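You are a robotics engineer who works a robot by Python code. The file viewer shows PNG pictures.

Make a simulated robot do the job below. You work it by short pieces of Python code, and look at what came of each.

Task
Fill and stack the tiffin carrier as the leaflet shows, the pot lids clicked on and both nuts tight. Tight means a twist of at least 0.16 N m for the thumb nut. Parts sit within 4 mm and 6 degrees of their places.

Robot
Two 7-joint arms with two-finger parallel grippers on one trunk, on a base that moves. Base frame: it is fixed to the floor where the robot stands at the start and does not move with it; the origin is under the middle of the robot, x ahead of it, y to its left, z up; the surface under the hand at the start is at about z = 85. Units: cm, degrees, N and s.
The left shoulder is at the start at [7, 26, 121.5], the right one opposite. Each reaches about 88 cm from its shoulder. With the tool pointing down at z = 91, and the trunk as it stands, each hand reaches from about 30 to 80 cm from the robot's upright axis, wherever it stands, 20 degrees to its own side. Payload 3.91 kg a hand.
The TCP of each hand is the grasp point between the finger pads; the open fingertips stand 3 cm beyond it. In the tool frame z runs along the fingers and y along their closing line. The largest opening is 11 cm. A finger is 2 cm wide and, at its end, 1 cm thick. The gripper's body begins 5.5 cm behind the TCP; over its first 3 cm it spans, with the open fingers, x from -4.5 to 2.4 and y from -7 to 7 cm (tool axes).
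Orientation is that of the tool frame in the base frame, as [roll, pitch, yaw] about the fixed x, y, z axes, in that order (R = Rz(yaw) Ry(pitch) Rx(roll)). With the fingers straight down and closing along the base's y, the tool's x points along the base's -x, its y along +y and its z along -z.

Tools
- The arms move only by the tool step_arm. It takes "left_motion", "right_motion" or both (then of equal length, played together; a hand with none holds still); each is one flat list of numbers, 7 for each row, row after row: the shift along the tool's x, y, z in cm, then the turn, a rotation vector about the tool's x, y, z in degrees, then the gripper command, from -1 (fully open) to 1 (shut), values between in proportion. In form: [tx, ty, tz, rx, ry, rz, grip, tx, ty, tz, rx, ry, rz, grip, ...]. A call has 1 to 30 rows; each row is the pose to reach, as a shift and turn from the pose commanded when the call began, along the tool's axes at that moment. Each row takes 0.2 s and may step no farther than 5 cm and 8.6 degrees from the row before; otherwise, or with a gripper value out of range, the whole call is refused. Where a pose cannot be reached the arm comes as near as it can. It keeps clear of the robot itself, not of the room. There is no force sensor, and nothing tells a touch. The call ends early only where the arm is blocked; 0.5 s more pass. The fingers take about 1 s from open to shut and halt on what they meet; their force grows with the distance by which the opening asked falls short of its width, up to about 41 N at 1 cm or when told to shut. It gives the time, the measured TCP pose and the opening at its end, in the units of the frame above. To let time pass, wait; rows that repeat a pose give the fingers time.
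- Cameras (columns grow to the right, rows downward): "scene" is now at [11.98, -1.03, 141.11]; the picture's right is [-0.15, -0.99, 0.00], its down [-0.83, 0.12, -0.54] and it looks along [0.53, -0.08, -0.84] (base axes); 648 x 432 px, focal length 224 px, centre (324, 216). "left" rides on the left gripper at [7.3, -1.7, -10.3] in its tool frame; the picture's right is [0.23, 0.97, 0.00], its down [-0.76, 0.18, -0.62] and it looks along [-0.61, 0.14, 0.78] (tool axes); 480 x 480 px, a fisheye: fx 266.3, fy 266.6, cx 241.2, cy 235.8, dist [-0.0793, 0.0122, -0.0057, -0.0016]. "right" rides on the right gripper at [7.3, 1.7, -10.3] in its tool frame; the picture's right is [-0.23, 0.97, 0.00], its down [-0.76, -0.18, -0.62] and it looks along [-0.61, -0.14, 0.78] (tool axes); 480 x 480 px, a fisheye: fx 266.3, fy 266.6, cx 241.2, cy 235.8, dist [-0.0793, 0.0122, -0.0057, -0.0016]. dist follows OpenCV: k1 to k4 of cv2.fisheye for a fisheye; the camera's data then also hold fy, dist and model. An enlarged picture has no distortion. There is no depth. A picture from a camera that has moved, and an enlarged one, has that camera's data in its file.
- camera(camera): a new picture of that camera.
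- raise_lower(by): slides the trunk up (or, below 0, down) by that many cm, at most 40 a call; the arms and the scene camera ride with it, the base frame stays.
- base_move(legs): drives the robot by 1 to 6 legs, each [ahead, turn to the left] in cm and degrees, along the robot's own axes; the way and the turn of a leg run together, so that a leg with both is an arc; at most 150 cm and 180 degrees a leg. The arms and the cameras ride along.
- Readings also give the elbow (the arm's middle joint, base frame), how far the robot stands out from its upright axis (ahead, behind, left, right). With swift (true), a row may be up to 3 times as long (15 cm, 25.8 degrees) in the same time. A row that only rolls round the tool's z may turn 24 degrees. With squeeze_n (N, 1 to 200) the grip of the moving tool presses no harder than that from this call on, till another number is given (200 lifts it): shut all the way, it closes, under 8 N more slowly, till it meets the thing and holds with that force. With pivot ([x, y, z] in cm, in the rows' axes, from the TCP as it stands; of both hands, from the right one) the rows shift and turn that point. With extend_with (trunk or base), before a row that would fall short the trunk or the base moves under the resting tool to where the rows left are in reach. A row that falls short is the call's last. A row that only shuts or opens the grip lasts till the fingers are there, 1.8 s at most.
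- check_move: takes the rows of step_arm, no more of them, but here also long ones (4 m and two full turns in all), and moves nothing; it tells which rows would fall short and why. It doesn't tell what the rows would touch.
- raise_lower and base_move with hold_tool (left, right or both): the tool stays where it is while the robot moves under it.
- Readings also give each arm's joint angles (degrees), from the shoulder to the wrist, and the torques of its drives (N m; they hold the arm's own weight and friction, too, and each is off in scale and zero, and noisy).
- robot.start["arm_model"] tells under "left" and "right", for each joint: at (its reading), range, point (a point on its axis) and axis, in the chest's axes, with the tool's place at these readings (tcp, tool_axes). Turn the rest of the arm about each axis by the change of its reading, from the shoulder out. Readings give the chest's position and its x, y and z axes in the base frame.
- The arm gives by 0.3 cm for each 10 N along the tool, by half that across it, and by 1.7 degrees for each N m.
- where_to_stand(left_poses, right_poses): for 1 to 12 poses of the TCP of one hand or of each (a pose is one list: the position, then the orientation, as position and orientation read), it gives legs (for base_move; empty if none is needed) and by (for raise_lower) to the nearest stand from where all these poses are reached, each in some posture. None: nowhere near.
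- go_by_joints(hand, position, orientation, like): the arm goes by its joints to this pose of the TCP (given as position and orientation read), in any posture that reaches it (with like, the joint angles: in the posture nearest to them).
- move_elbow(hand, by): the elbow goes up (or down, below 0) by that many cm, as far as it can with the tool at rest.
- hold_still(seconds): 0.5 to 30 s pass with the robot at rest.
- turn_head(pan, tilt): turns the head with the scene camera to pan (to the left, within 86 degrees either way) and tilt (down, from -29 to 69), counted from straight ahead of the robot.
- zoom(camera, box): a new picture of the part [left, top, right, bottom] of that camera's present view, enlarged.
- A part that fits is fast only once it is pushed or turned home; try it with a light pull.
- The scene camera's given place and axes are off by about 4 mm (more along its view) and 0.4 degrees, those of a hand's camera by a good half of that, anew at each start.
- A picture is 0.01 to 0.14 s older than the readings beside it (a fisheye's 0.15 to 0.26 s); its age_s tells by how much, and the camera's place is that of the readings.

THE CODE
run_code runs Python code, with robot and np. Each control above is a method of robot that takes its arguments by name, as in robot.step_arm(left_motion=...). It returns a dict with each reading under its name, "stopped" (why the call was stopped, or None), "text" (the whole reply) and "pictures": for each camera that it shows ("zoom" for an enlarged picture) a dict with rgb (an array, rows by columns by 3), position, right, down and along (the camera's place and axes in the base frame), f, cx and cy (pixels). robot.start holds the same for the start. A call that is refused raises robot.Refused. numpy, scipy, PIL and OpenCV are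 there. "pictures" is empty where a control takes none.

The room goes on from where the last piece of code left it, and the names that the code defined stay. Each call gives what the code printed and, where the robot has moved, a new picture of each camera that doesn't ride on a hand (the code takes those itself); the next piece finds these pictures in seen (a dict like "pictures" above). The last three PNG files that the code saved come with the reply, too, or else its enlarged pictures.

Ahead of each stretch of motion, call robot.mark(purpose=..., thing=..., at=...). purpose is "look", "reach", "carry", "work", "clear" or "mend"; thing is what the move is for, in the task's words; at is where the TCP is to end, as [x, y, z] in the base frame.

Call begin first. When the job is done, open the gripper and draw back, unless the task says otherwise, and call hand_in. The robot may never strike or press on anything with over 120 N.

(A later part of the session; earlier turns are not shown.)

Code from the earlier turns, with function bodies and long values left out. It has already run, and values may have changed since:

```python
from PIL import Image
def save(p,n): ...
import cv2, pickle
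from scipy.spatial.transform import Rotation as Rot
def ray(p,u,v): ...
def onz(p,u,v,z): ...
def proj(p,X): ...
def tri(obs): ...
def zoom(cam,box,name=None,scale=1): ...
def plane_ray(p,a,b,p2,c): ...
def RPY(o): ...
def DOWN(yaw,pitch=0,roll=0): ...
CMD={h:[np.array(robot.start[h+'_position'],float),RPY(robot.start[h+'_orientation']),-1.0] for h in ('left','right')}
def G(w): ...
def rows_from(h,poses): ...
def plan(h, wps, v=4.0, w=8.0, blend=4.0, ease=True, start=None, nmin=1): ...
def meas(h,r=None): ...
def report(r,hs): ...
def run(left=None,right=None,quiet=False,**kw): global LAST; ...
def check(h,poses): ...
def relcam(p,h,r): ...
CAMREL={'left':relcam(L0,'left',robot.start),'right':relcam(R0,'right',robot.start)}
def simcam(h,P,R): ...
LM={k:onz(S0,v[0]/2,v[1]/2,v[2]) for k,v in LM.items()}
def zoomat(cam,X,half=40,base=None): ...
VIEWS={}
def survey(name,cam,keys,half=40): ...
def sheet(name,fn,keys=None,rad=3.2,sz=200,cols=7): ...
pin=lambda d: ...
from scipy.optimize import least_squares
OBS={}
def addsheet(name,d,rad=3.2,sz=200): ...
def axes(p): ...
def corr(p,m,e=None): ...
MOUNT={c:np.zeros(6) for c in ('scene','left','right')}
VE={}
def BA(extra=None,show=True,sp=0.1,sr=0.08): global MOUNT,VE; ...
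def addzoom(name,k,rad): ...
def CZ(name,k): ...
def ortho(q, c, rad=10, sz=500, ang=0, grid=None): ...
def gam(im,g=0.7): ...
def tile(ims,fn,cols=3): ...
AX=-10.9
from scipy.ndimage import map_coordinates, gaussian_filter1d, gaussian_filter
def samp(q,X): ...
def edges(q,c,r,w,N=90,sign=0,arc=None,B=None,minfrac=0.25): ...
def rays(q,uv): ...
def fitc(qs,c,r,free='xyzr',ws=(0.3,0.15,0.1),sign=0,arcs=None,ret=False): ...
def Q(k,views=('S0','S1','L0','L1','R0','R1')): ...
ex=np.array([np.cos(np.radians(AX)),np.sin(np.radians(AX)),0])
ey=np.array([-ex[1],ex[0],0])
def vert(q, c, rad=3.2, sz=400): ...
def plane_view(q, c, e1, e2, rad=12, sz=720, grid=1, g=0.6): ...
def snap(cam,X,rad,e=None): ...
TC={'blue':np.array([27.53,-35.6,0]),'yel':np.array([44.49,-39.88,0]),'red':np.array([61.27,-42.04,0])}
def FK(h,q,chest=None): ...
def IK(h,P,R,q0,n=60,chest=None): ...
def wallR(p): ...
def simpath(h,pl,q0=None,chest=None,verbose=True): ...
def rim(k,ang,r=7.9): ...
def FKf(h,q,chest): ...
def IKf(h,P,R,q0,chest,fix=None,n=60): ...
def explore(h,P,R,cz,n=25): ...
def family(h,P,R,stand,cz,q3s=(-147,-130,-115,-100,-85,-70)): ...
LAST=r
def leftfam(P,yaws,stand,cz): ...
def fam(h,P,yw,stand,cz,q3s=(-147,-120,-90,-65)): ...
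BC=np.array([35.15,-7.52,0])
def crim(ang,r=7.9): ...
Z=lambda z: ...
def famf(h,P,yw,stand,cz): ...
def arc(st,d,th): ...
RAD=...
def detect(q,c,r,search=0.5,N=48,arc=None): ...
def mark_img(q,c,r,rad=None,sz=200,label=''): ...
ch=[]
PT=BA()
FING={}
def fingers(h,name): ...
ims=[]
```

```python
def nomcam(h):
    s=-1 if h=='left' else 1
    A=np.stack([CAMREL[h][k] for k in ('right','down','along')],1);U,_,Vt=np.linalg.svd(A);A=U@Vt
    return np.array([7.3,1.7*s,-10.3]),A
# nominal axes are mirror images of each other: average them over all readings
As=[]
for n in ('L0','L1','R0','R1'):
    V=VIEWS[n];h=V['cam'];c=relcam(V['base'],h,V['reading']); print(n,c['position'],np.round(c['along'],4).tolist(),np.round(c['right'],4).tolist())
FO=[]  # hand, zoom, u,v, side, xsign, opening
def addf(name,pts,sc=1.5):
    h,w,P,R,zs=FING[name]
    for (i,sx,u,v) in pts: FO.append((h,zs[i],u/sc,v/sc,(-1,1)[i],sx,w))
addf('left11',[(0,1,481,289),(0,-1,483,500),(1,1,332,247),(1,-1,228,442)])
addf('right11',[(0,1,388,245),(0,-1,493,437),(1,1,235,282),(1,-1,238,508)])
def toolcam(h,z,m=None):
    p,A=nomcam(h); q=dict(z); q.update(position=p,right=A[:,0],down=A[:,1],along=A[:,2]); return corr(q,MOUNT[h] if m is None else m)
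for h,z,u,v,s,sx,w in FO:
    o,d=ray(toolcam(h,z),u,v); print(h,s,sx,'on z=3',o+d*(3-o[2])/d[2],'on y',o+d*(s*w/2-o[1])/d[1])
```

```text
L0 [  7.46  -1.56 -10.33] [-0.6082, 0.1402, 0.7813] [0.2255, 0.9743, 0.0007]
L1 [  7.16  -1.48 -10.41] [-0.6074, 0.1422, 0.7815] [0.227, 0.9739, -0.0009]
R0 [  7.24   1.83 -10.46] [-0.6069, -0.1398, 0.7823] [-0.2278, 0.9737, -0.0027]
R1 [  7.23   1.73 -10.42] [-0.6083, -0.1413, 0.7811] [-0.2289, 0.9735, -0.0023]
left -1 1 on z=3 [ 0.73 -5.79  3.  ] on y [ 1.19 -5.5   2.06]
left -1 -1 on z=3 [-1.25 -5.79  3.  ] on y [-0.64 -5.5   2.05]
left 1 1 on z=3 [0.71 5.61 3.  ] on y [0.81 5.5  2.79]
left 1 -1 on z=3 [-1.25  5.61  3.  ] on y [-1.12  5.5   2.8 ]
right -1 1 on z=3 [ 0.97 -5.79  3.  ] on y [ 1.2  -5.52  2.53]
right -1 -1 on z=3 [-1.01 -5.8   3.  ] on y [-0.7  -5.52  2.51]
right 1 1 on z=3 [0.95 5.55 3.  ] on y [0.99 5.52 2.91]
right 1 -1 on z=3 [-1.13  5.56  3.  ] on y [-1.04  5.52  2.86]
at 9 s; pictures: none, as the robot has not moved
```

```python
def nomcam(h):
    s=-1 if h=='left' else 1
    al=np.array([-0.6077,-0.141*s,0.7815]);rt=np.array([-0.2267*s,0.974,0]);A=np.stack([rt,np.cross(al,rt),al],1);U,_,Vt=np.linalg.svd(A)
    return np.array([7.29,1.68*s,-10.33]),U@Vt
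FP=np.array([0.97,0.1,2.9])
def BA(extra=None,show=1,sp=0.1,sr=0.08):
    global MOUNT,VE,FP
    views=sorted({v for v,k in OBS}); keys=sorted({k for v,k in OBS}); cams=['scene','left','right']
    B={}
    for (v,k),(z,u,w) in OBS.items():
        d=axes(z).T@ray(z,u,w)[1]; B.setdefault(v,[]).append((keys.index(k),d/np.linalg.norm(d)))
    B={v:(np.array([i for i,d in b]),np.array([d for i,d in b])) for v,b in B.items()}
    X0=np.array([LM[k] for k in keys])
    x0=np.concatenate([MOUNT[c] for c in cams]+[FP]+[VE.get(v,np.zeros(6)) for v in views]+[X0.ravel()])
    def un(x): return dict(zip(cams,x[:18].reshape(3,6))),dict(zip(views,x[21:21+6*len(views)].reshape(-1,6))),x[21+6*len(views):].reshape(-1,3),x[18:21]
    def f(x,det=False):
        M,E,X,F=un(x); res=[];dd={}
        for v in views:
            c=corr(VIEWS[v]['base'],M[VIEWS[v]['cam']],E[v]); idx,d=B[v]
            q=(X[idx]-c['position'])@axes(c); n=np.linalg.norm(q,axis=1,keepdims=True); e=(q/n-d)
            res.append((e*n/(0.012+0.0002*n)).ravel()); dd[v]={keys[i]:round(float(np.linalg.norm(ee)*nn[0]),2) for i,ee,nn in zip(idx,e,n)}
            res.append(E[v]/(np.array([sp]*3+[sr]*3)*VIEWS[v].get('loose',1)))
        for c in cams: res.append(M[c]/(np.array([.4,.4,.7,.4,.4,.4])*(1 if c=='scene' else .6)))
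        res.append(((X-X0)/20).ravel()); res.append((F-[.97,.1,2.9])/[.1,.08,.08])
        for h,z,u,v,s,sx,w in FO:
            q=toolcam(h,z,M[h]); res.append((proj(q,[sx*F[0],s*(w/2+F[1]),F[2]])-[u,v])/z['f']*15/0.04)
        if extra: res.append(np.array(extra(dict(zip(keys,X)))))
        return dd if det else np.concatenate(res)
    s=least_squares(f,x0,loss='soft_l1',f_scale=2)
    M,E,X,FP=un(s.x); MOUNT=M;VE=E
    sd=un(np.sqrt(np.diag(np.linalg.inv(s.jac.T@s.jac))))
    if show:
        for c in cams: print(c,M[c],sd[0][c])
        dd=f(s.x,True); print('finger',FP)
        for v in views: print(v,E[v],'rms',np.sqrt(np.mean(np.square(list(dd[v].values())))).round(3),{k:e for k,e in dd[v].items() if e>0.08})
        for k,x,e in zip(keys,X,sd[2]):
            if show>1 or k in('g1','rodLt','rodRt','blueL','barF'): print(k,x,e)
    return dict(zip(keys,X))
def level(X):
    r=[(X['rodLt'][2]-X['rodRt'][2])/.03]
    for a,b in [('blueL','redL'),('blueL','blueR'),('yelL','yelR'),('redL','redR'),('barF','barN'),('g1','pot2'),('g2','p1'),('nutL','nutR')]: r.append((X[a][2]-X[b][2])/.03)
    return r
LM.update(BA(level))
RL=Rot.from_rotvec(np.radians(-22)*np.array([1,0,0.]))*DOWN(75)
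print(RL.apply([0,0,1]))
plL=plan('left',[((42,29,122),RL,G(6.0))]); plR=plan('right',[((38,-15,120),DOWN(AX+120),G(2.4))])
print(len(plL),len(plR),check('left',plL)['text'],check('right',plR)['text']); simpath('left',plL);simpath('right',plR)
```

```text
scene [ 0.05  0.4  -0.11 -0.5   0.18 -0.23] [0.11 0.12 0.19 0.09 0.09 0.11]
left [ 0.09 -0.09  0.09  0.23  0.17 -0.08] [0.03 0.06 0.14 0.08 0.09 0.09]
right [ 0.22 -0.24 -0.07 -0.13 -0.12  0.02] [0.03 0.06 0.15 0.09 0.09 0.1 ]
finger [0.98 0.06 2.87]
L0 [ 0.15 -0.04  0.16 -0.02 -0.01 -0.02] rms 0.017 {}
L1 [-0.02  0.14 -0.07  0.    0.    0.02] rms 0.015 {}
R0 [-0.01 -0.08 -0.01 -0.04 -0.05 -0.06] rms 0.011 {}
R1 [-0.07 -0.   -0.04  0.02  0.05  0.02] rms 0.02 {}
S0 [ 0.01 -0.01  0.01 -0.    0.02 -0.  ] rms 0.01 {}
S1 [-0.03  0.01 -0.02 -0.01 -0.    0.01] rms 0.01 {}
barF [ 66.59 -29.83  86.58] [0.12 0.12 0.17]
blueL [ 29.43 -25.82  90.97] [0.1  0.1  0.17]
g1 [35.81 27.51 88.89] [0.09 0.11 0.16]
rodLt [ 37.02   2.17 107.3 ] [0.07 0.06 0.15]
rodRt [ 33.36 -17.03 107.3 ] [0.08 0.08 0.15]
[ 0.   -0.37 -0.93]
13 10 every row is in reach every row is in reach
q [117.  60. -92. 124. -77.  31.  58.] maxerr 0.0 elbow [ 26.44  57.15 141.16] min wall 72.4
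q [118.  25. -90. 133. -81.  26. -89.] maxerr 0.01 elbow [ 38.5  -39.21 147.96] min wall 13.7
at 9 s; pictures: scene
```

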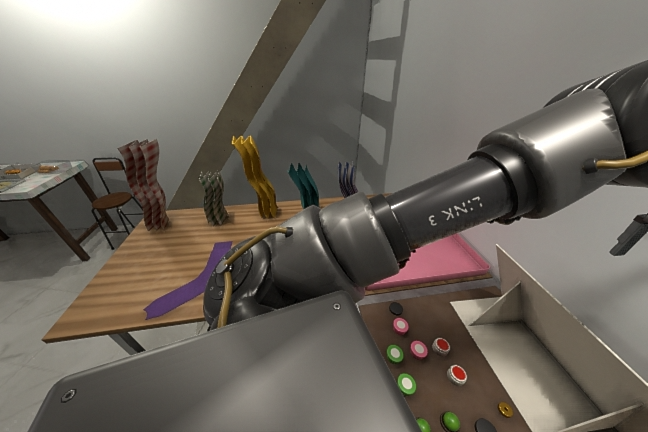

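```python
robot.mark(purpose='reach',thing='blue tier',at=[38,-15,120])
run(left=plL,right=plan('right',[((38,-15,120),DOWN(AX+120),G(2.4))],nmin=len(plL)))
print(LAST['right_elbow'],wallR(LAST['right_elbow']),LAST['stands out'])
LAST=robot.turn_head(pan=-3,tilt=50)
def autoview(name,cam,keys,search=0.6,loose=1,fn=None,minscore=0.0):
    V=survey(name,cam,keys);V['loose']=loose; ims=[];got={}
    for k in V['z']:
        q=corr(V['z'][k],MOUNT[cam])
        try: c,s,info=detect(q,LM[k],RAD[k],min(search,0.45) if RAD[k]<.25 else search)
        except Exception as e: continue
        got[k]=(c,s,info,q)
    good={k:v for k,v in got.items() if v[2][0]>55 and v[2][1]<0.035}
    for k,(c,s,info,q) in got.items():
        if k in good: OBS[(name,k)]=(V['z'][k],*proj(q,c))
        ims.append(mark_img(q,c,RAD[k],label=f"{k} {'ok' if k in good else 'NO'} {info[0]}"))
    print(name,{k:(v[0]-LM[k])[:2].round(2).tolist() for k,v in good.items()})
    if fn and ims: tile(ims,fn,7)
autoview('R2','right',['rodRt','blueL','blueR','yelL','nutR','barN','barF','yelR','knob'],fn='a')
autoview('L2','left',['rodRt','rodLt','g1','g2','p1','p2','pot1','pot2','lid2','nutL','nutR'],fn='b')
```

```text
t=12.2 left pos [ 42.03  29.1  122.07] ori [174.2, 21.3, 73.9] open 5.99 err [0.03 0.1  0.07] [-0.04  0.18 -0.04] J [128.2, 58.9, -108.5, 124.6, -68.5, 32.5, 58.3] 
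t=12.2 right pos [ 38.19 -15.01 120.08] ori [180.0, -0.3, 108.8] open 2.4 err [ 0.19 -0.01  0.08] [ 0.28  0.1  -0.3 ] J [126.1, 24.2, -101.9, 132.8, -69.3, 26.2, -88.9] 
[36.31, -38.84, 152.18] 13.992279707175042 [48.1, 28.4, 64.2, 45.8]
R2 {'rodRt': [0.15, 0.11], 'blueL': [0.17, 0.1], 'blueR': [0.13, 0.14], 'nutR': [0.19, 0.07], 'barN': [0.11, 0.03], 'barF': [0.05, 0.0], 'yelR': [0.08, 0.08], 'knob': [0.04, -0.01]}
L2 {'rodLt': [0.0, 0.32], 'g1': [-0.06, 0.13], 'g2': [-0.05, 0.15], 'p1': [-0.06, 0.14], 'p2': [-0.06, 0.11], 'pot1': [-0.07, 0.17], 'pot2': [-0.07, 0.18], 'lid2': [-0.08, 0.25], 'nutL': [-0.06, 0.2], 'nutR': [0.02, 0.36]}
at 14 s; pictures: scene, a.png, b.png
```

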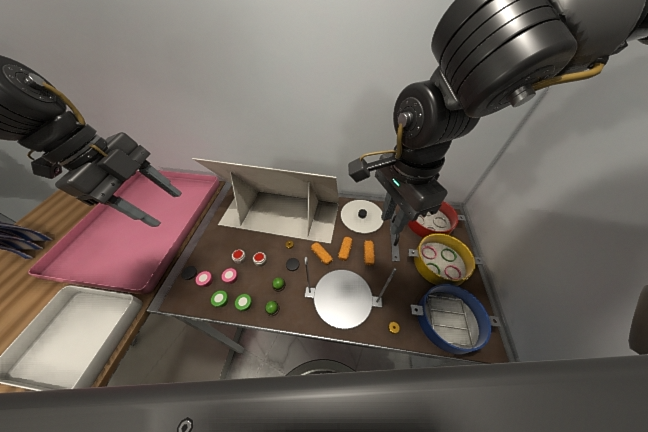

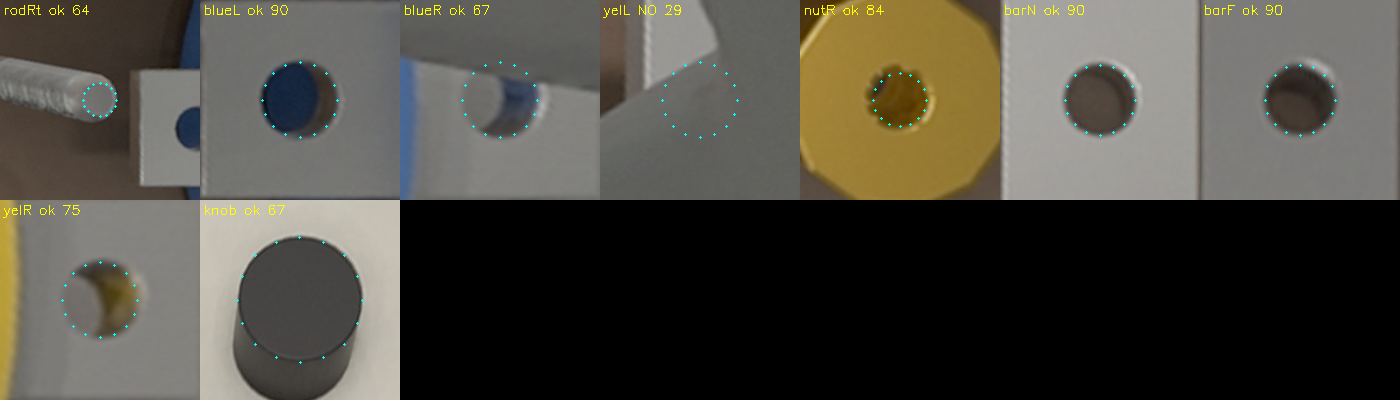

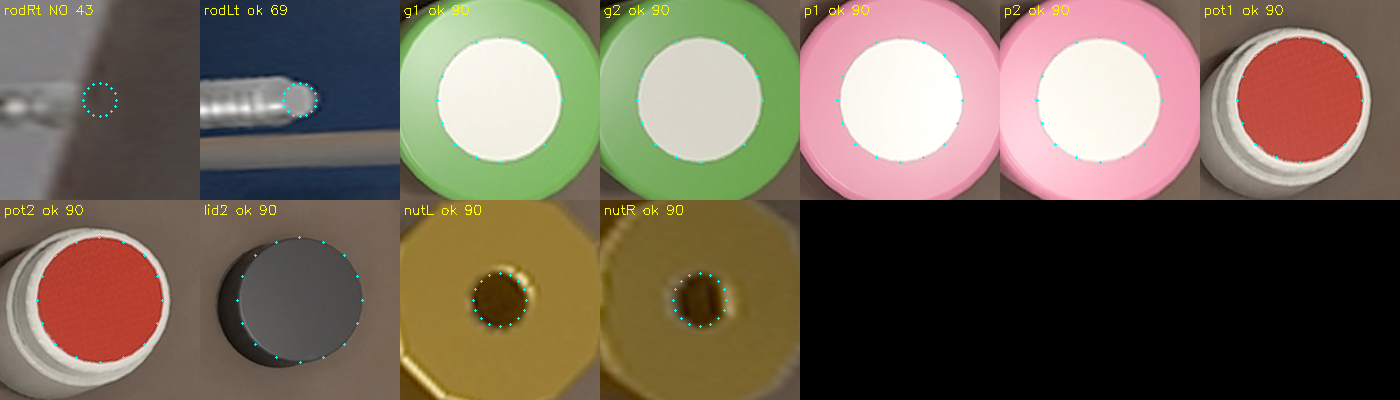

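```python
autoview('S2','scene',['rodRt','rodLt','g1','g2','p1','p2','pot1','pot2','lid2','nutL','nutR','blueL','blueR','yelL','yelR','barN','knob'],fn='a')
ims=[]
for h,n in (('left','left6'),('right','right2')):
    for i,z in enumerate(fingers(h,n)):
        im=cv2.resize(gam(z['rgb'],.6),(720,720),interpolation=cv2.INTER_CUBIC); w=LAST[h+'_opening']
        for sx in (-1,1):
            u,v=proj(toolcam(h,z),[sx*FP[0],(-1,1)[i]*(w/2+FP[1]),FP[2]])*1.5; cv2.circle(im,(int(u),int(v)),2,(0,255,255),-1); print(h,i,sx,int(u),int(v))
        ims.append(im)
tile(ims,'b',2)
LM.update(BA(level))
robot.mark(purpose='reach',thing='blue tier',at=[38,-15,120])
r=robot.base_move(legs=[[-21,-17]],hold_tool='right');LAST=r;print(r['text'])
```

```text
S2 {'rodRt': [-0.01, -0.02], 'rodLt': [0.02, 0.01], 'g1': [0.02, 0.0], 'g2': [0.02, 0.0], 'p1': [0.02, -0.0], 'p2': [0.01, 0.0], 'pot1': [0.03, 0.01], 'pot2': [0.03, 0.0], 'lid2': [0.01, 0.01], 'nutL': [0.03, 0.01], 'nutR': [0.0, 0.01], 'blueL': [0.02, 0.01], 'blueR': [0.01, 0.01], 'yelL': [0.01, 0.01], 'yelR': [0.0, -0.0], 'barN': [0.01, 0.01], 'knob': [0.01, 0.0]}
left 0 -1 414 475
left 0 1 442 226
left 1 -1 218 434
left 1 1 312 204
right 0 -1 427 418
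right 0 1 343 172
right 1 -1 292 439
right 1 1 237 184
scene [ 0.03  0.42 -0.04 -0.52  0.18 -0.27] [0.1  0.1  0.16 0.07 0.08 0.09]
left [ 0.08 -0.11  0.15  0.2   0.18 -0.1 ] [0.03 0.05 0.12 0.06 0.08 0.08]
right [ 0.22 -0.23 -0.03 -0.08 -0.1  -0.04] [0.03 0.05 0.12 0.06 0.08 0.08]
finger [0.97 0.04 2.87]
L0 [ 0.14 -0.03  0.13 -0.03  0.03 -0.01] rms 0.017 {}
L1 [ 0.    0.16 -0.1   0.01 -0.02  0.04] rms 0.018 {}
L2 [ 0.04 -0.02  0.01 -0.06 -0.02 -0.01] rms 0.013 {}
R0 [-0.01 -0.07 -0.05 -0.03 -0.09 -0.09] rms 0.012 {}
R1 [-0.06  0.02 -0.08  0.03  0.02 -0.  ] rms 0.02 {}
R2 [-0.07 -0.03  0.12  0.04  0.05  0.06] rms 0.009 {}
S0 [ 0.01 -0.01  0.    0.    0.01 -0.  ] rms 0.009 {}
S1 [-0.03  0.   -0.02 -0.   -0.01  0.  ] rms 0.01 {}
S2 [ 0.    0.01 -0.   -0.01  0.01  0.01] rms 0.009 {}
barF [ 66.62 -29.81  86.49] [0.1  0.1  0.13]
blueL [ 29.46 -25.83  90.88] [0.08 0.08 0.13]
g1 [35.8  27.5  88.82] [0.07 0.09 0.12]
rodLt [ 37.04   2.18 107.21] [0.05 0.05 0.11]
rodRt [ 33.39 -17.03 107.2 ] [0.06 0.07 0.11]
t: 19.2
left_position: [28.03, 18.51, 121.94]
left_orientation: [174.1, 21.3, 56.5]
left_opening: 5.99
left_joint angles: [127.6, 59.1, -107.9, 124.7, -68.7, 32.2, 58.2]
left_joint torques: [13.55, -5.67, 8.2, -0.24, 0.8, 0.17, 0.13]
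left_elbow: [20.03, 50.09, 144.23]
right_position: [37.91, -15.08, 120.07]
right_orientation: [-179.9, 0.1, 108.8]
right_opening: 2.4
right_joint angles: [118.5, -14.9, -130.0, 51.6, -68.9, 50.5, -150.1]
right_joint torques: [29.56, 6.82, 3.33, -7.52, 0.1, 0.05, 0.04]
right_elbow: [12.57, -22.0, 147.06]
trunk travel left (down, up): [-82.6, 11.4]
robot x, y, heading: [-20.9, 2.83, -17.3]
stands out: [67.4, 28.4, 64.3, 32.9]
chest position: [-20.77, 3.18, 131.54]
chest axes: [[0.9546, -0.2978, -0.0002], [0.2978, 0.9546, -0.0003], [0.0003, 0.0002, 1.0]]
head pan, tilt: [-2.9, 50.1]
at 19 s; pictures: scene, a.png, b.png
```

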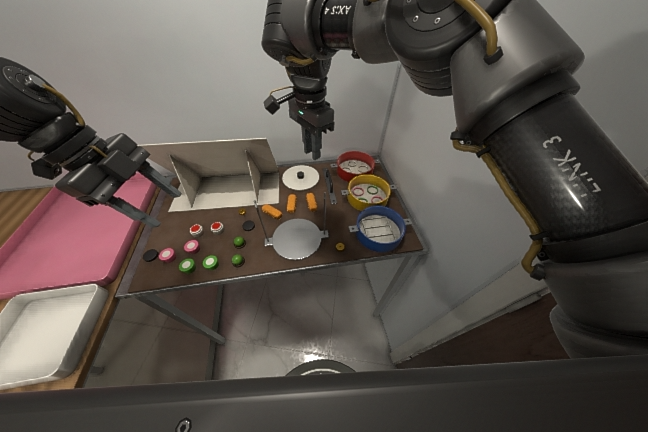

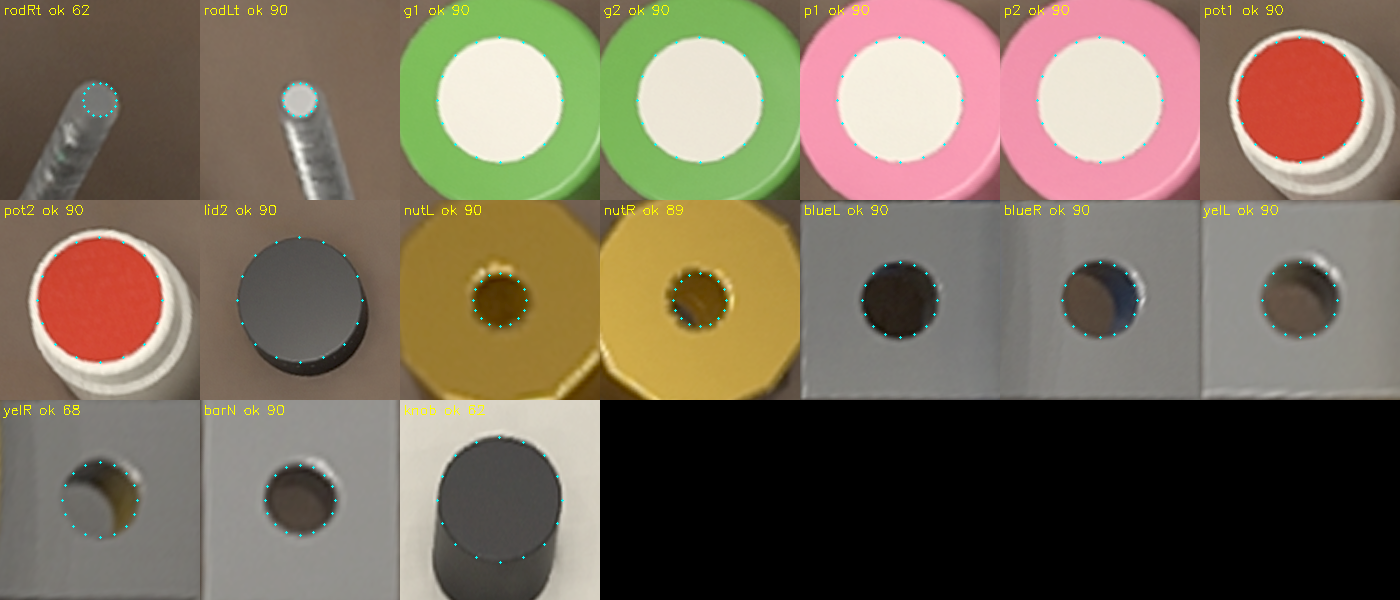

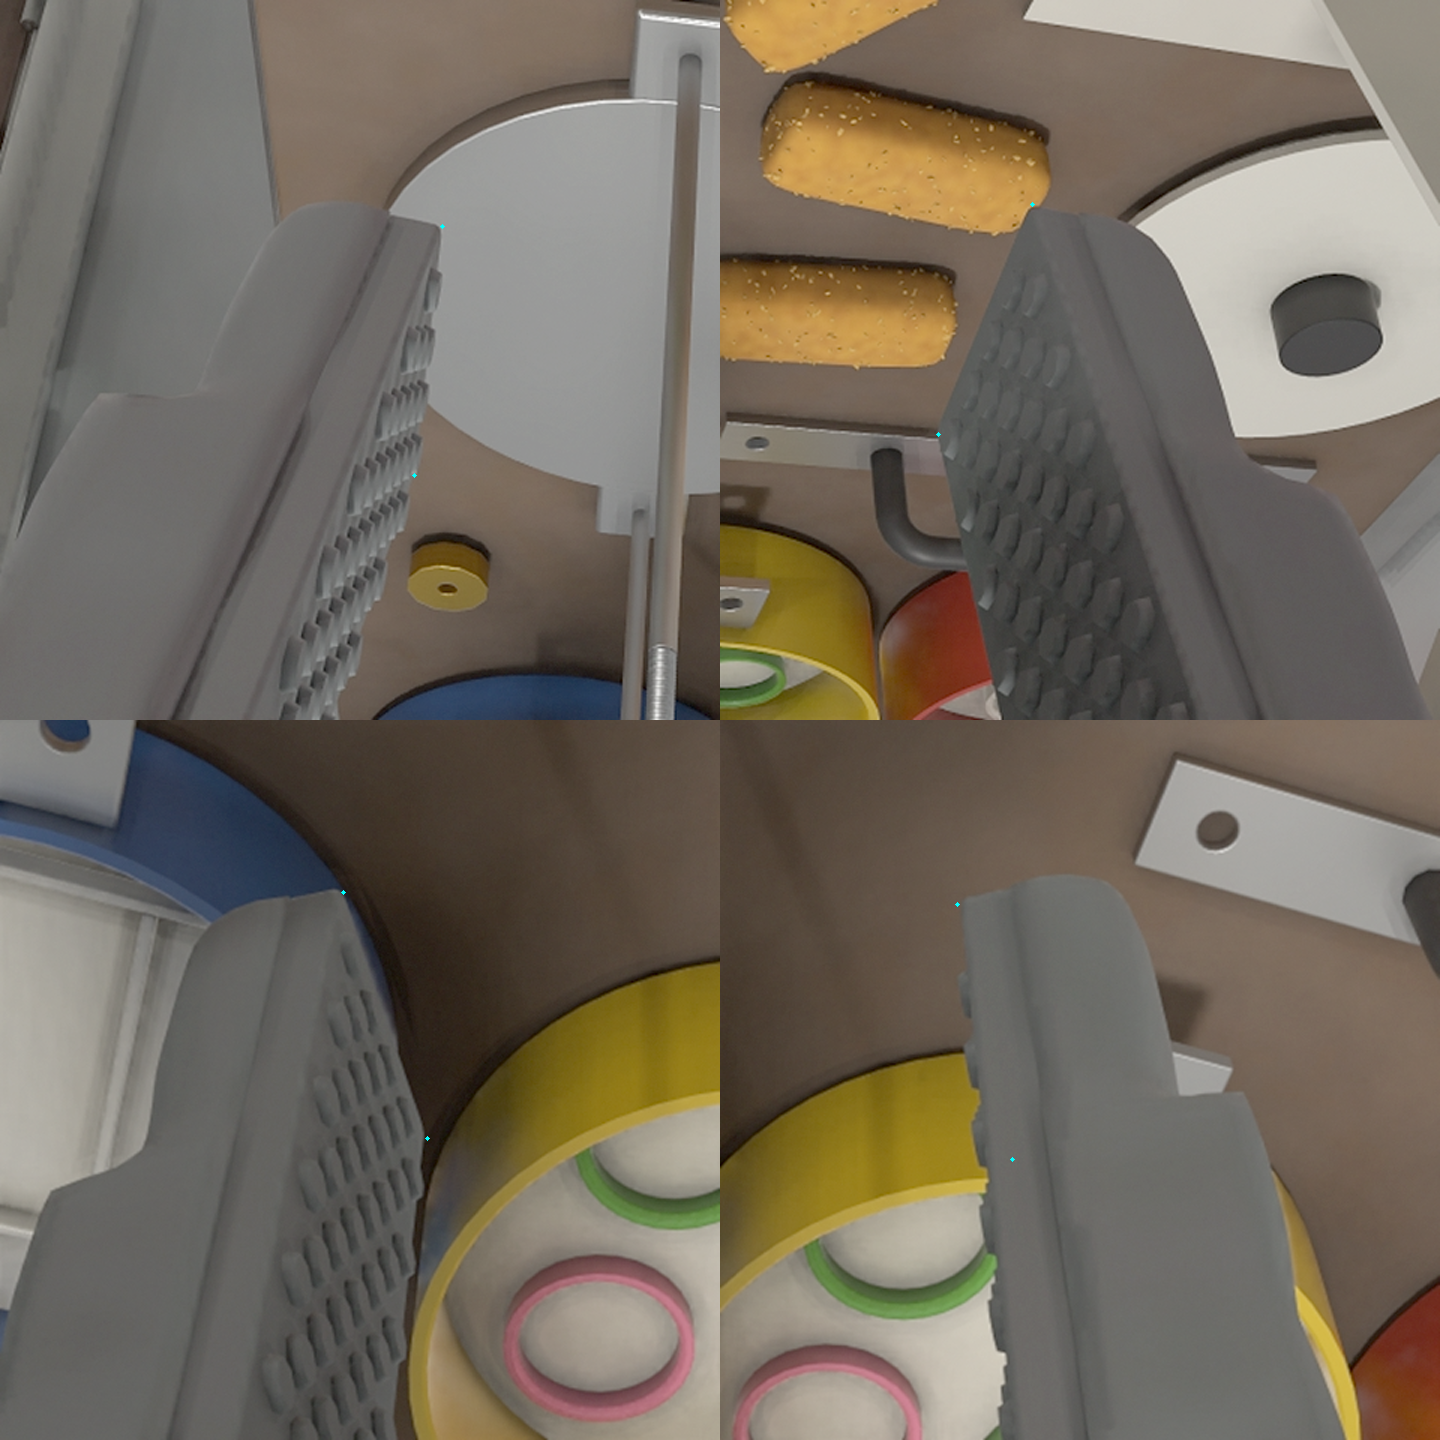

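```python
addf('left6',[(0,1,440,229),(1,1,315,209),(1,-1,221,435)]);addf('right2',[(0,1,338,172),(0,-1,423,415),(1,1,243,181)])
autoview('S3','scene',['rodLt','g1','g2','p1','p2','pot1','pot2','lid2','nutL','nutR','blueL','blueR','yelL','barN','knob'])
autoview('L3','left',['g1','g2','p2','pot2','lid2','nutL','nutR','rodLt'])
autoview('R3','right',['rodRt','blueL','nutR','barN','barF','yelR','knob'])
LM.update(BA(level))
def sync(h): 
    P,R=meas(h); CMD[h][0]=P;CMD[h][1]=R
sync('left');sync('right')
def stand(): return (LAST['chest position'][0],LAST['chest position'][1],np.degrees(np.arctan2(LAST['chest axes'][0][1],LAST['chest axes'][0][0])))
def simpath(h,pl,q0=None):
    x,y,hd=stand();Rz=Rot.from_euler('z',hd,degrees=True);o=np.array([x,y,0]);q=np.array(LAST[h+'_joint angles'] if q0 is None else q0,float);out=[]
    for P,R,g in pl:
        q,e,el=IKf(h,Rz.inv().apply(P-o),Rz.inv()*R,q,np.array([0,0,LAST['chest position'][2]]));out.append((q,e,Rz.apply(el)+o))
    print('sim q',q.round(0),'maxerr',round(max(o[1] for o in out),2),'elbow',out[-1][2],'min wall',round(min(wallR(o[2]) for o in out),1)); return q
for t in ('blue','yel','red'): TC[t]=(LM[t+'L']+LM[t+'R'])/2*[1,1,0]
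d=sum(LM[t+'L']-LM[t+'R'] for t in ('blue','yel')); AX=np.degrees(np.arctan2(d[1],d[0]))-90; print('AX',AX,TC)
ex=np.array([np.cos(np.radians(AX)),np.sin(np.radians(AX)),0]);ey=np.array([-ex[1],ex[0],0])
gB=rim('blue',30,7.86)+Z(91.0); RB=DOWN(AX+120)
pl=plan('right',[(gB+Z(18),RB,None),(gB+Z(8),None,None)],blend=9)
print(check('right',pl)['text']); q=simpath('right',pl+plan('right',[(gB,None,None)],start=pl[-1]))
```

```text
S3 {'rodLt': [-0.04, 0.04], 'g1': [-0.03, 0.03], 'g2': [-0.04, 0.03], 'p1': [-0.03, 0.02], 'p2': [-0.04, 0.03], 'pot1': [-0.03, 0.03], 'pot2': [-0.03, 0.03], 'lid2': [-0.04, 0.02], 'nutL': [-0.06, 0.02], 'nutR': [-0.01, 0.03], 'blueL': [-0.03, 0.04], 'blueR': [-0.02, 0.02], 'yelL': [-0.03, 0.03], 'barN': [-0.02, 0.02], 'knob': [-0.07, 0.03]}
L3 {'g2': [-0.08, 0.01], 'pot2': [-0.05, 0.02], 'lid2': [-0.07, -0.01], 'nutL': [-0.06, 0.02], 'nutR': [-0.07, 0.0], 'rodLt': [-0.07, 0.01]}
R3 {'blueL': [0.07, 0.15], 'nutR': [0.05, 0.15], 'barN': [0.08, 0.19], 'barF': [0.08, 0.25], 'yelR': [0.15, 0.15], 'knob': [0.07, 0.24]}
scene [ 0.01  0.4  -0.1  -0.51  0.16 -0.27] [0.09 0.09 0.12 0.06 0.07 0.08]
left [ 0.09 -0.11  0.07  0.2   0.18 -0.1 ] [0.02 0.05 0.09 0.05 0.07 0.07]
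right [ 0.22 -0.21 -0.08 -0.07 -0.11 -0.02] [0.02 0.05 0.09 0.06 0.07 0.07]
finger [0.97 0.08 2.88]
L0 [ 0.17  0.02  0.13 -0.02  0.03 -0.01] rms 0.019 {}
L1 [-0.01  0.21 -0.1   0.02 -0.01  0.04] rms 0.019 {}
L2 [ 0.04 -0.02  0.02 -0.06 -0.02 -0.  ] rms 0.013 {}
L3 [ 0.04 -0.02  0.    0.   -0.    0.  ] rms 0.007 {}
R0 [ 0.   -0.04 -0.05 -0.03 -0.09 -0.06] rms 0.012 {}
R1 [-0.04  0.04 -0.07  0.03  0.02  0.03] rms 0.02 {}
R2 [-0.08 -0.01  0.13  0.05  0.07  0.08] rms 0.009 {}
R3 [-0.06 -0.15 -0.02 -0.02 -0.01 -0.1 ] rms 0.01 {}
S0 [ 0.   -0.   -0.   -0.    0.02 -0.  ] rms 0.009 {}
S1 [-0.03  0.01 -0.01 -0.01 -0.    0.  ] rms 0.01 {}
S2 [ 0.01  0.02  0.   -0.01  0.01  0.01] rms 0.009 {}
S3 [-0.01 -0.03  0.    0.01 -0.01  0.  ] rms 0.011 {}
barF [ 66.63 -29.77  86.53] [0.09 0.09 0.12]
blueL [ 29.46 -25.79  90.92] [0.06 0.07 0.11]
g1 [35.8  27.57 88.86] [0.06 0.07 0.11]
rodLt [ 37.04   2.23 107.25] [0.04 0.05 0.09]
rodRt [ 33.39 -16.99 107.25] [0.05 0.06 0.1 ]
AX -10.839558557850083 {'blue': array([ 27.62, -35.39,   0.  ]), 'yel': array([ 44.56, -39.67,   0.  ]), 'red': array([ 61.34, -41.84,   0.  ])}
every row is in reach
sim q [  90.    5. -135.   57.  -50.   23. -157.] maxerr 0.01 elbow [ 13.95 -36.22 129.52] min wall 10.4
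at 19 s; pictures: scene, 356_zoom.png, 357_zoom.png, 358_zoom.png
```

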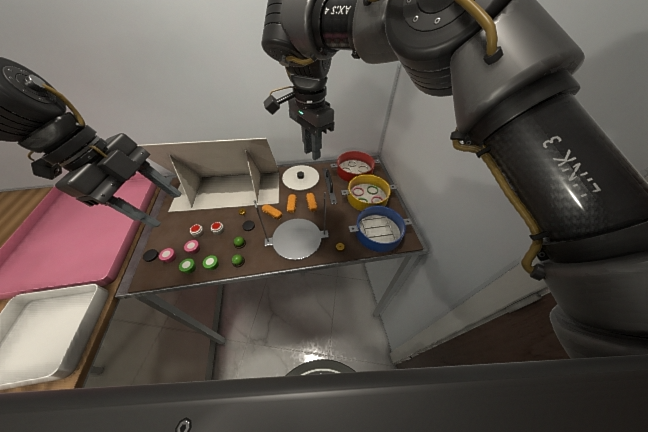

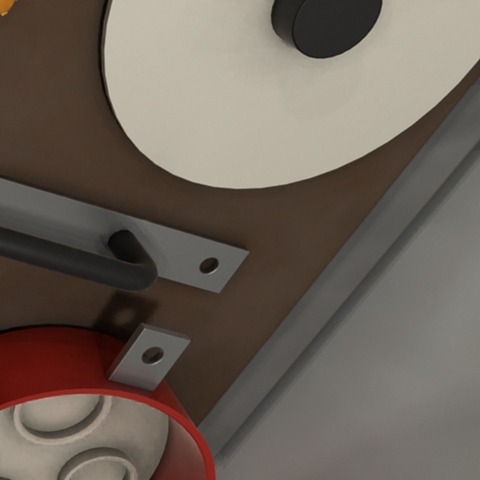

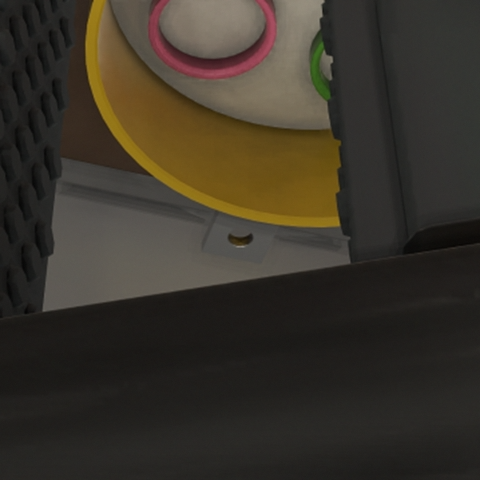

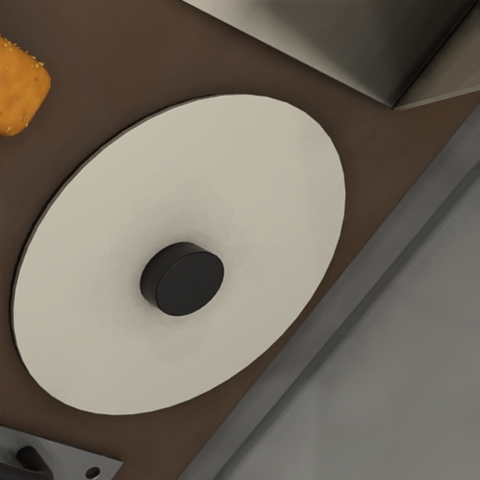

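```python
def tcp_from(h,base,e):
    c=corr(base,np.zeros(6),None); c2=corr(base,MOUNT[h],e); t=toolcam(h,base)
    R=axes(c2)@axes(t).T; return c2['position']-R@t['position'],Rot.from_matrix(R)
CUR={}
def locate(cam,keys,fn=None,search=0.5,verbose=True):
    base=robot.camera(camera=cam)['pictures'][cam]; obs=[];ims=[]
    for k in keys:
        try:
            z=zoomat(cam,LM[k],40 if cam!='scene' else 30,base)
            if z is None: continue
            q=corr(z,MOUNT[cam]); c,s,info=detect(q,LM[k],RAD[k],search)
        except Exception as e: continue
        ok=info[0]>55 and info[1]<0.035
        ims.append(mark_img(q,c,RAD[k],label=f"{k} {'ok' if ok else 'NO'} {info[0]}"))
        if ok: obs.append((k,z,proj(q,c)))
    sg=np.array([.12]*3+[.1]*3) if cam!='scene' else np.array([.04]*3+[.04]*3)
    def f(e,det=False):
        r=[]
        for k,z,uv in obs:
            q=corr(z,MOUNT[cam],e);o,d=ray(q,*uv);r.append(np.cross(LM[k]-o,d)/0.025)
        return r if det else np.concatenate(r+[e/sg])
    e=least_squares(f,np.zeros(6),loss='soft_l1',f_scale=2).x
    res={o[0]:round(float(np.linalg.norm(r))*.025,2) for o,r in zip(obs,f(e,True))}
    CUR[cam]=e
    if fn and ims: tile(ims,fn,7)
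    if cam!='scene':
        P,R=tcp_from(cam,base,e)
        if verbose: print(cam,'true tcp',P,'true-cmd',P-CMD[cam][0],(R*CMD[cam][1].inv()).as_rotvec(degrees=True),res)
        return P,R
    if verbose: print('scene',e,res)
robot.mark(purpose='reach',thing='blue tier',at=gB.round(1).tolist())
run(right=pl); print(LAST['right_elbow'],wallR(LAST['right_elbow']))
P,R=locate('right',['blueL','blueR','nutR','yelL','yelR','barN'],'a')
def cam(c,fn,sz=960,g=.75):
    p=robot.camera(camera=c)['pictures'][c]; H,W=p['rgb'].shape[:2]; Image.fromarray(gam(p['rgb'],g)).resize((sz*W//H,sz),Image.LANCZOS).save(fn+'.png'); return p
_=cam('right','b')
```

```text
t=21.5 right pos [ 34.93 -32.86  98.97] ori [179.9, -0.1, 109.3] open 2.4 err [-0.11 -0.05 -0.03] [ 0.13 -0.06  0.14] J [99.8, 7.6, -133.4, 65.2, -54.1, 25.6, -154.4] 
[13.47, -37.85, 136.03] 10.707935065523335
right true tcp [ 35.09 -32.72  99.05] true-cmd [0.05 0.09 0.05] [-0.09  0.12  0.14] {'blueR': 0.05, 'nutR': 0.03, 'yelL': 0.03, 'yelR': 0.31, 'barN': 0.03}
at 22 s; pictures: scene, a.png, b.png
```

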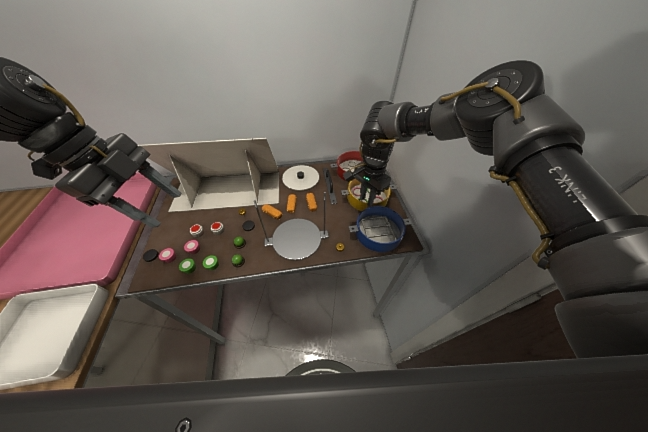

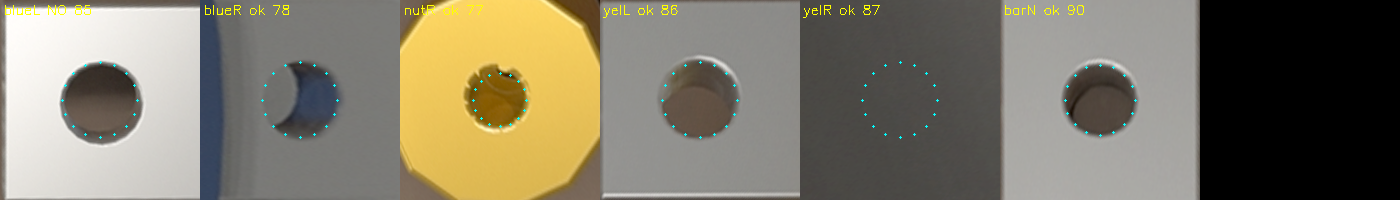

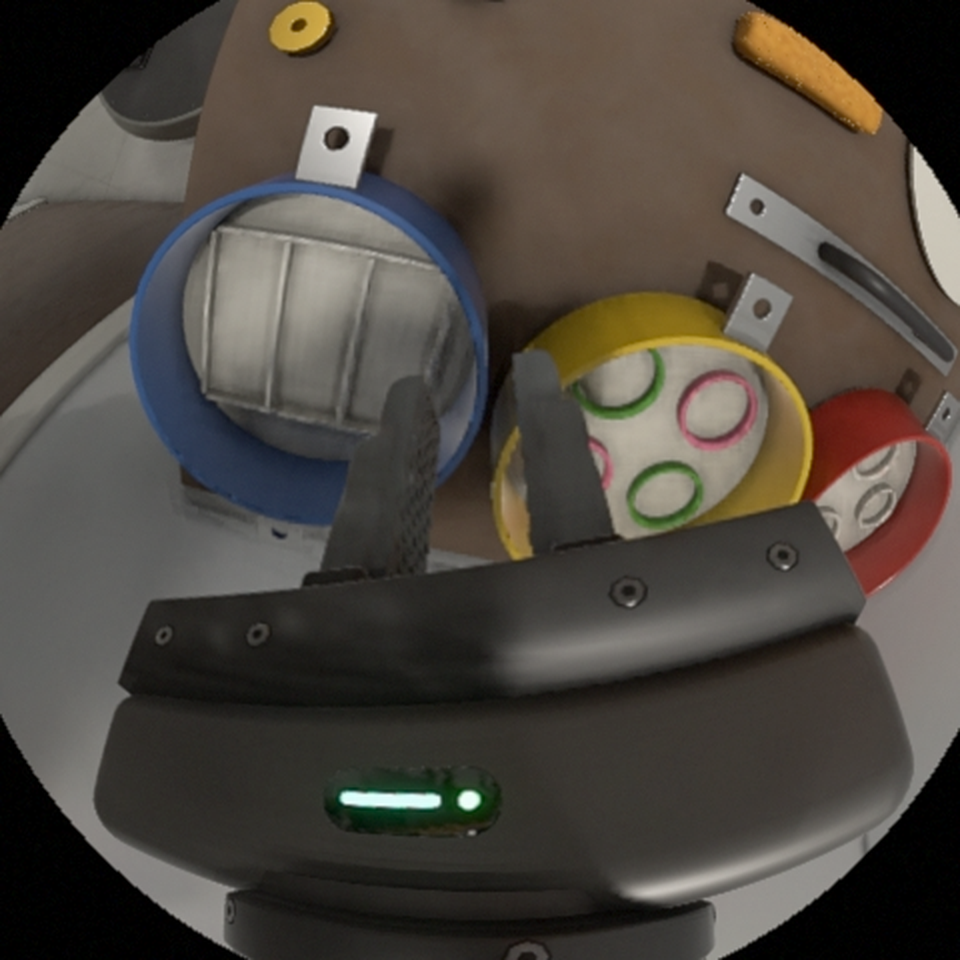

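```python
def adopt(h,P,R): CMD[h][0]=np.array(P);CMD[h][1]=R
adopt('right',P,R)
def hold(h,n=1,g=None): return [[CMD[h][0],CMD[h][1],CMD[h][2] if g is None else g]]*n
def tail(pl,g,n=1): return pl+[[pl[-1][0],pl[-1][1],g]]*n
pl=plan('right',[(gB,RB,None)],v=2.5)
run(right=tail(tail(pl,pl[-1][2]),1.0)); print(LAST['right_elbow'],wallR(LAST['right_elbow']))
_=cam('right','b')
P,R=locate('right',['blueL','nutR','yelL','barN','barF'],'a')
```

```text
t=23.6 right pos [ 35.01 -32.88  90.94] ori [-180.0, -0.4, 109.1] open 0.33 err [-0.03 -0.07 -0.06] [ 0.38  0.13 -0.06] J [90.4, 5.2, -136.1, 56.8, -48.9, 24.0, -156.0] 
[13.87, -36.27, 129.66] 12.334967929260664
right true tcp [ 35.16 -32.84  90.81] true-cmd [ 0.11 -0.03 -0.19] [ 0.5   0.1  -0.17] {'blueL': 0.02, 'yelL': 0.05, 'barN': 0.02}
at 24 s; pictures: scene, b.png, a.png
```

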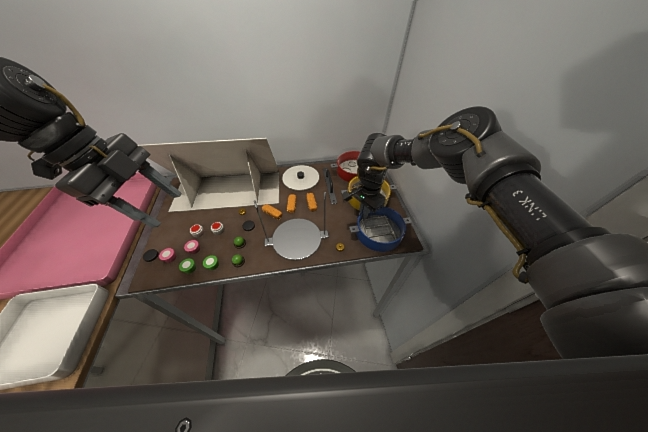

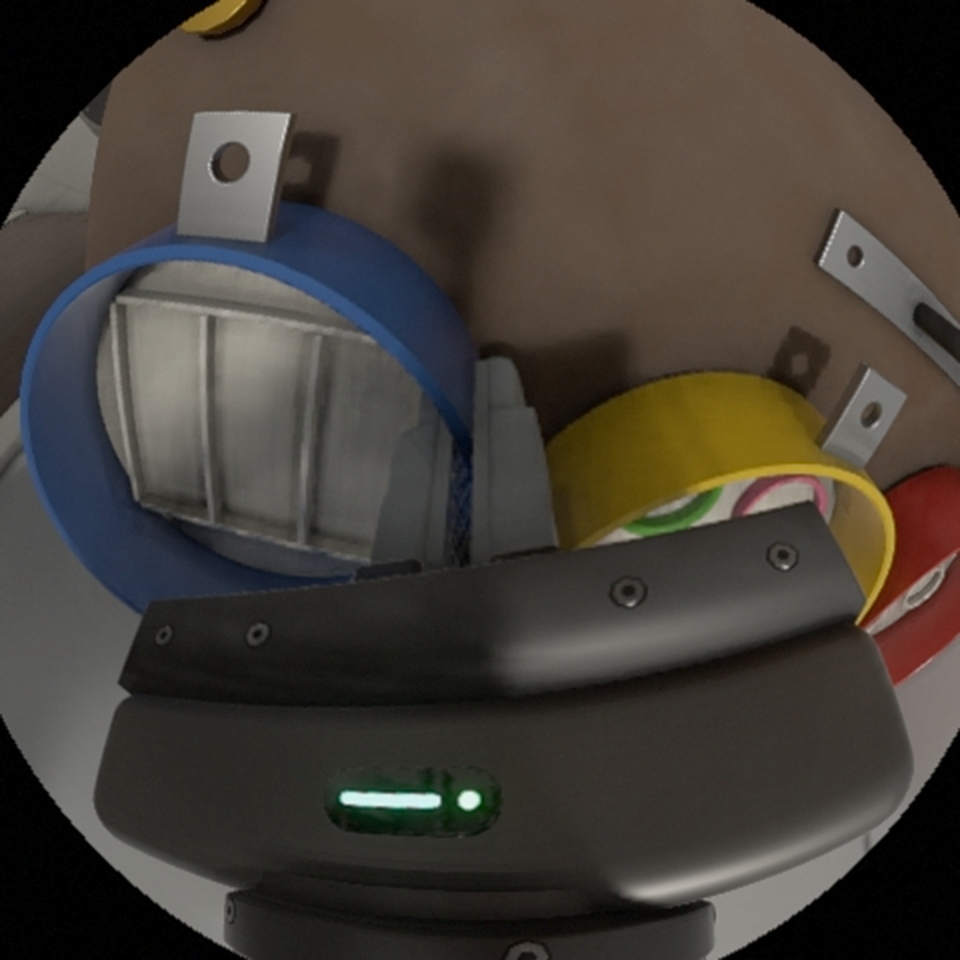

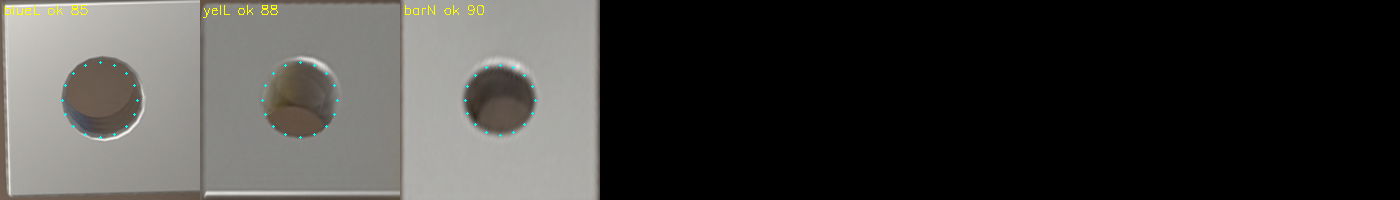

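```python
def backproj_ring(q,c,r,B=None,ws=(.4,.2,.1),arc=None): pass
def fit_tier(qs,c,Rt,holes=True,ws=(.35,.2,.12),hole_q=None,verbose=True):
    # c: centre of the rim plane, Rt: Rotation (x=u,y=v). Fits outer rim (r=8.09, dz 0) and the holes (dz -0.70)
    c=np.array(c,float)
    for w in ws:
        E=[(q,rays(q,edges(q,c,8.09,min(w,.18),N=120,B=Rt)),8.09,0,0) for q in qs]+[(q,rays(q,edges(q,c+Rt.apply([0,0,-.1]),7.68,min(w,.18),N=120,B=Rt)),7.68,0,-.1) for q in qs]
        def f(y):
            R2=Rot.from_rotvec(np.radians(y[3:]))*Rt; c2=c+y[:3]; out=[]
            for q,d,r,v,dz in E:
                o=R2.inv().apply(q['position']-c2); dl=R2.inv().apply(d); p=o+dl*((dz-o[2])/dl[:,2])[:,None]
                out.append(np.hypot(p[:,0],p[:,1]-v)-r)
            for (q,uv,s) in (hole_q or []):
                o,d=ray(q,*uv); out.append(5*np.cross(c2+R2.apply([0,9.8*s,-.7])-o,d))
            out.append(y[3:]*0.002); return np.concatenate(out)
        s=least_squares(f,np.zeros(6),loss='cauchy',f_scale=max(w/6,0.025)); c=c+s.x[:3];Rt=Rot.from_rotvec(np.radians(s.x[3:]))*Rt
    if verbose: print('tier',c,'rpy',Rt.as_euler('xyz',degrees=True),'med',np.median(np.abs(f(s.x))).round(3),[len(e[1]) for e in E])
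    return c,Rt
robot.mark(purpose='carry',thing='blue tier',at=[34,-29,114])
HELD=(RB.inv().apply(TC['blue']+Z(91.62)-gB),RB.inv()*Rot.from_euler('z',AX,degrees=True))
pl=plan('right',[(gB+Z(8)-0.3*ex+0.3*ey,None,None,2.5),((34,-29.5,114),None,None,3.5)],blend=4)
print(check('right',pl)['text'])
run(right=pl); print(LAST['right_elbow'],wallR(LAST['right_elbow']))
_=cam('right','b')
c=CMD['right'][0]+CMD['right'][1].apply(HELD[0]); q=snap('scene',c,12); Image.fromarray(gam(q['rgb'])).resize((1296,864),Image.LANCZOS).save('a.png')
```

```text
every row is in reach
t=26.5 right pos [ 34.04 -29.77 113.71] ori [179.7, -0.3, 109.3] open 0.33 err [ 0.04 -0.27 -0.29] [ 0.38 -0.18  0.14] J [115.9, 8.1, -128.3, 74.4, -62.8, 33.7, -150.8] 
[10.87, -36.79, 146.17] 11.260067551878608
at 27 s; pictures: scene, b.png, a.png
```

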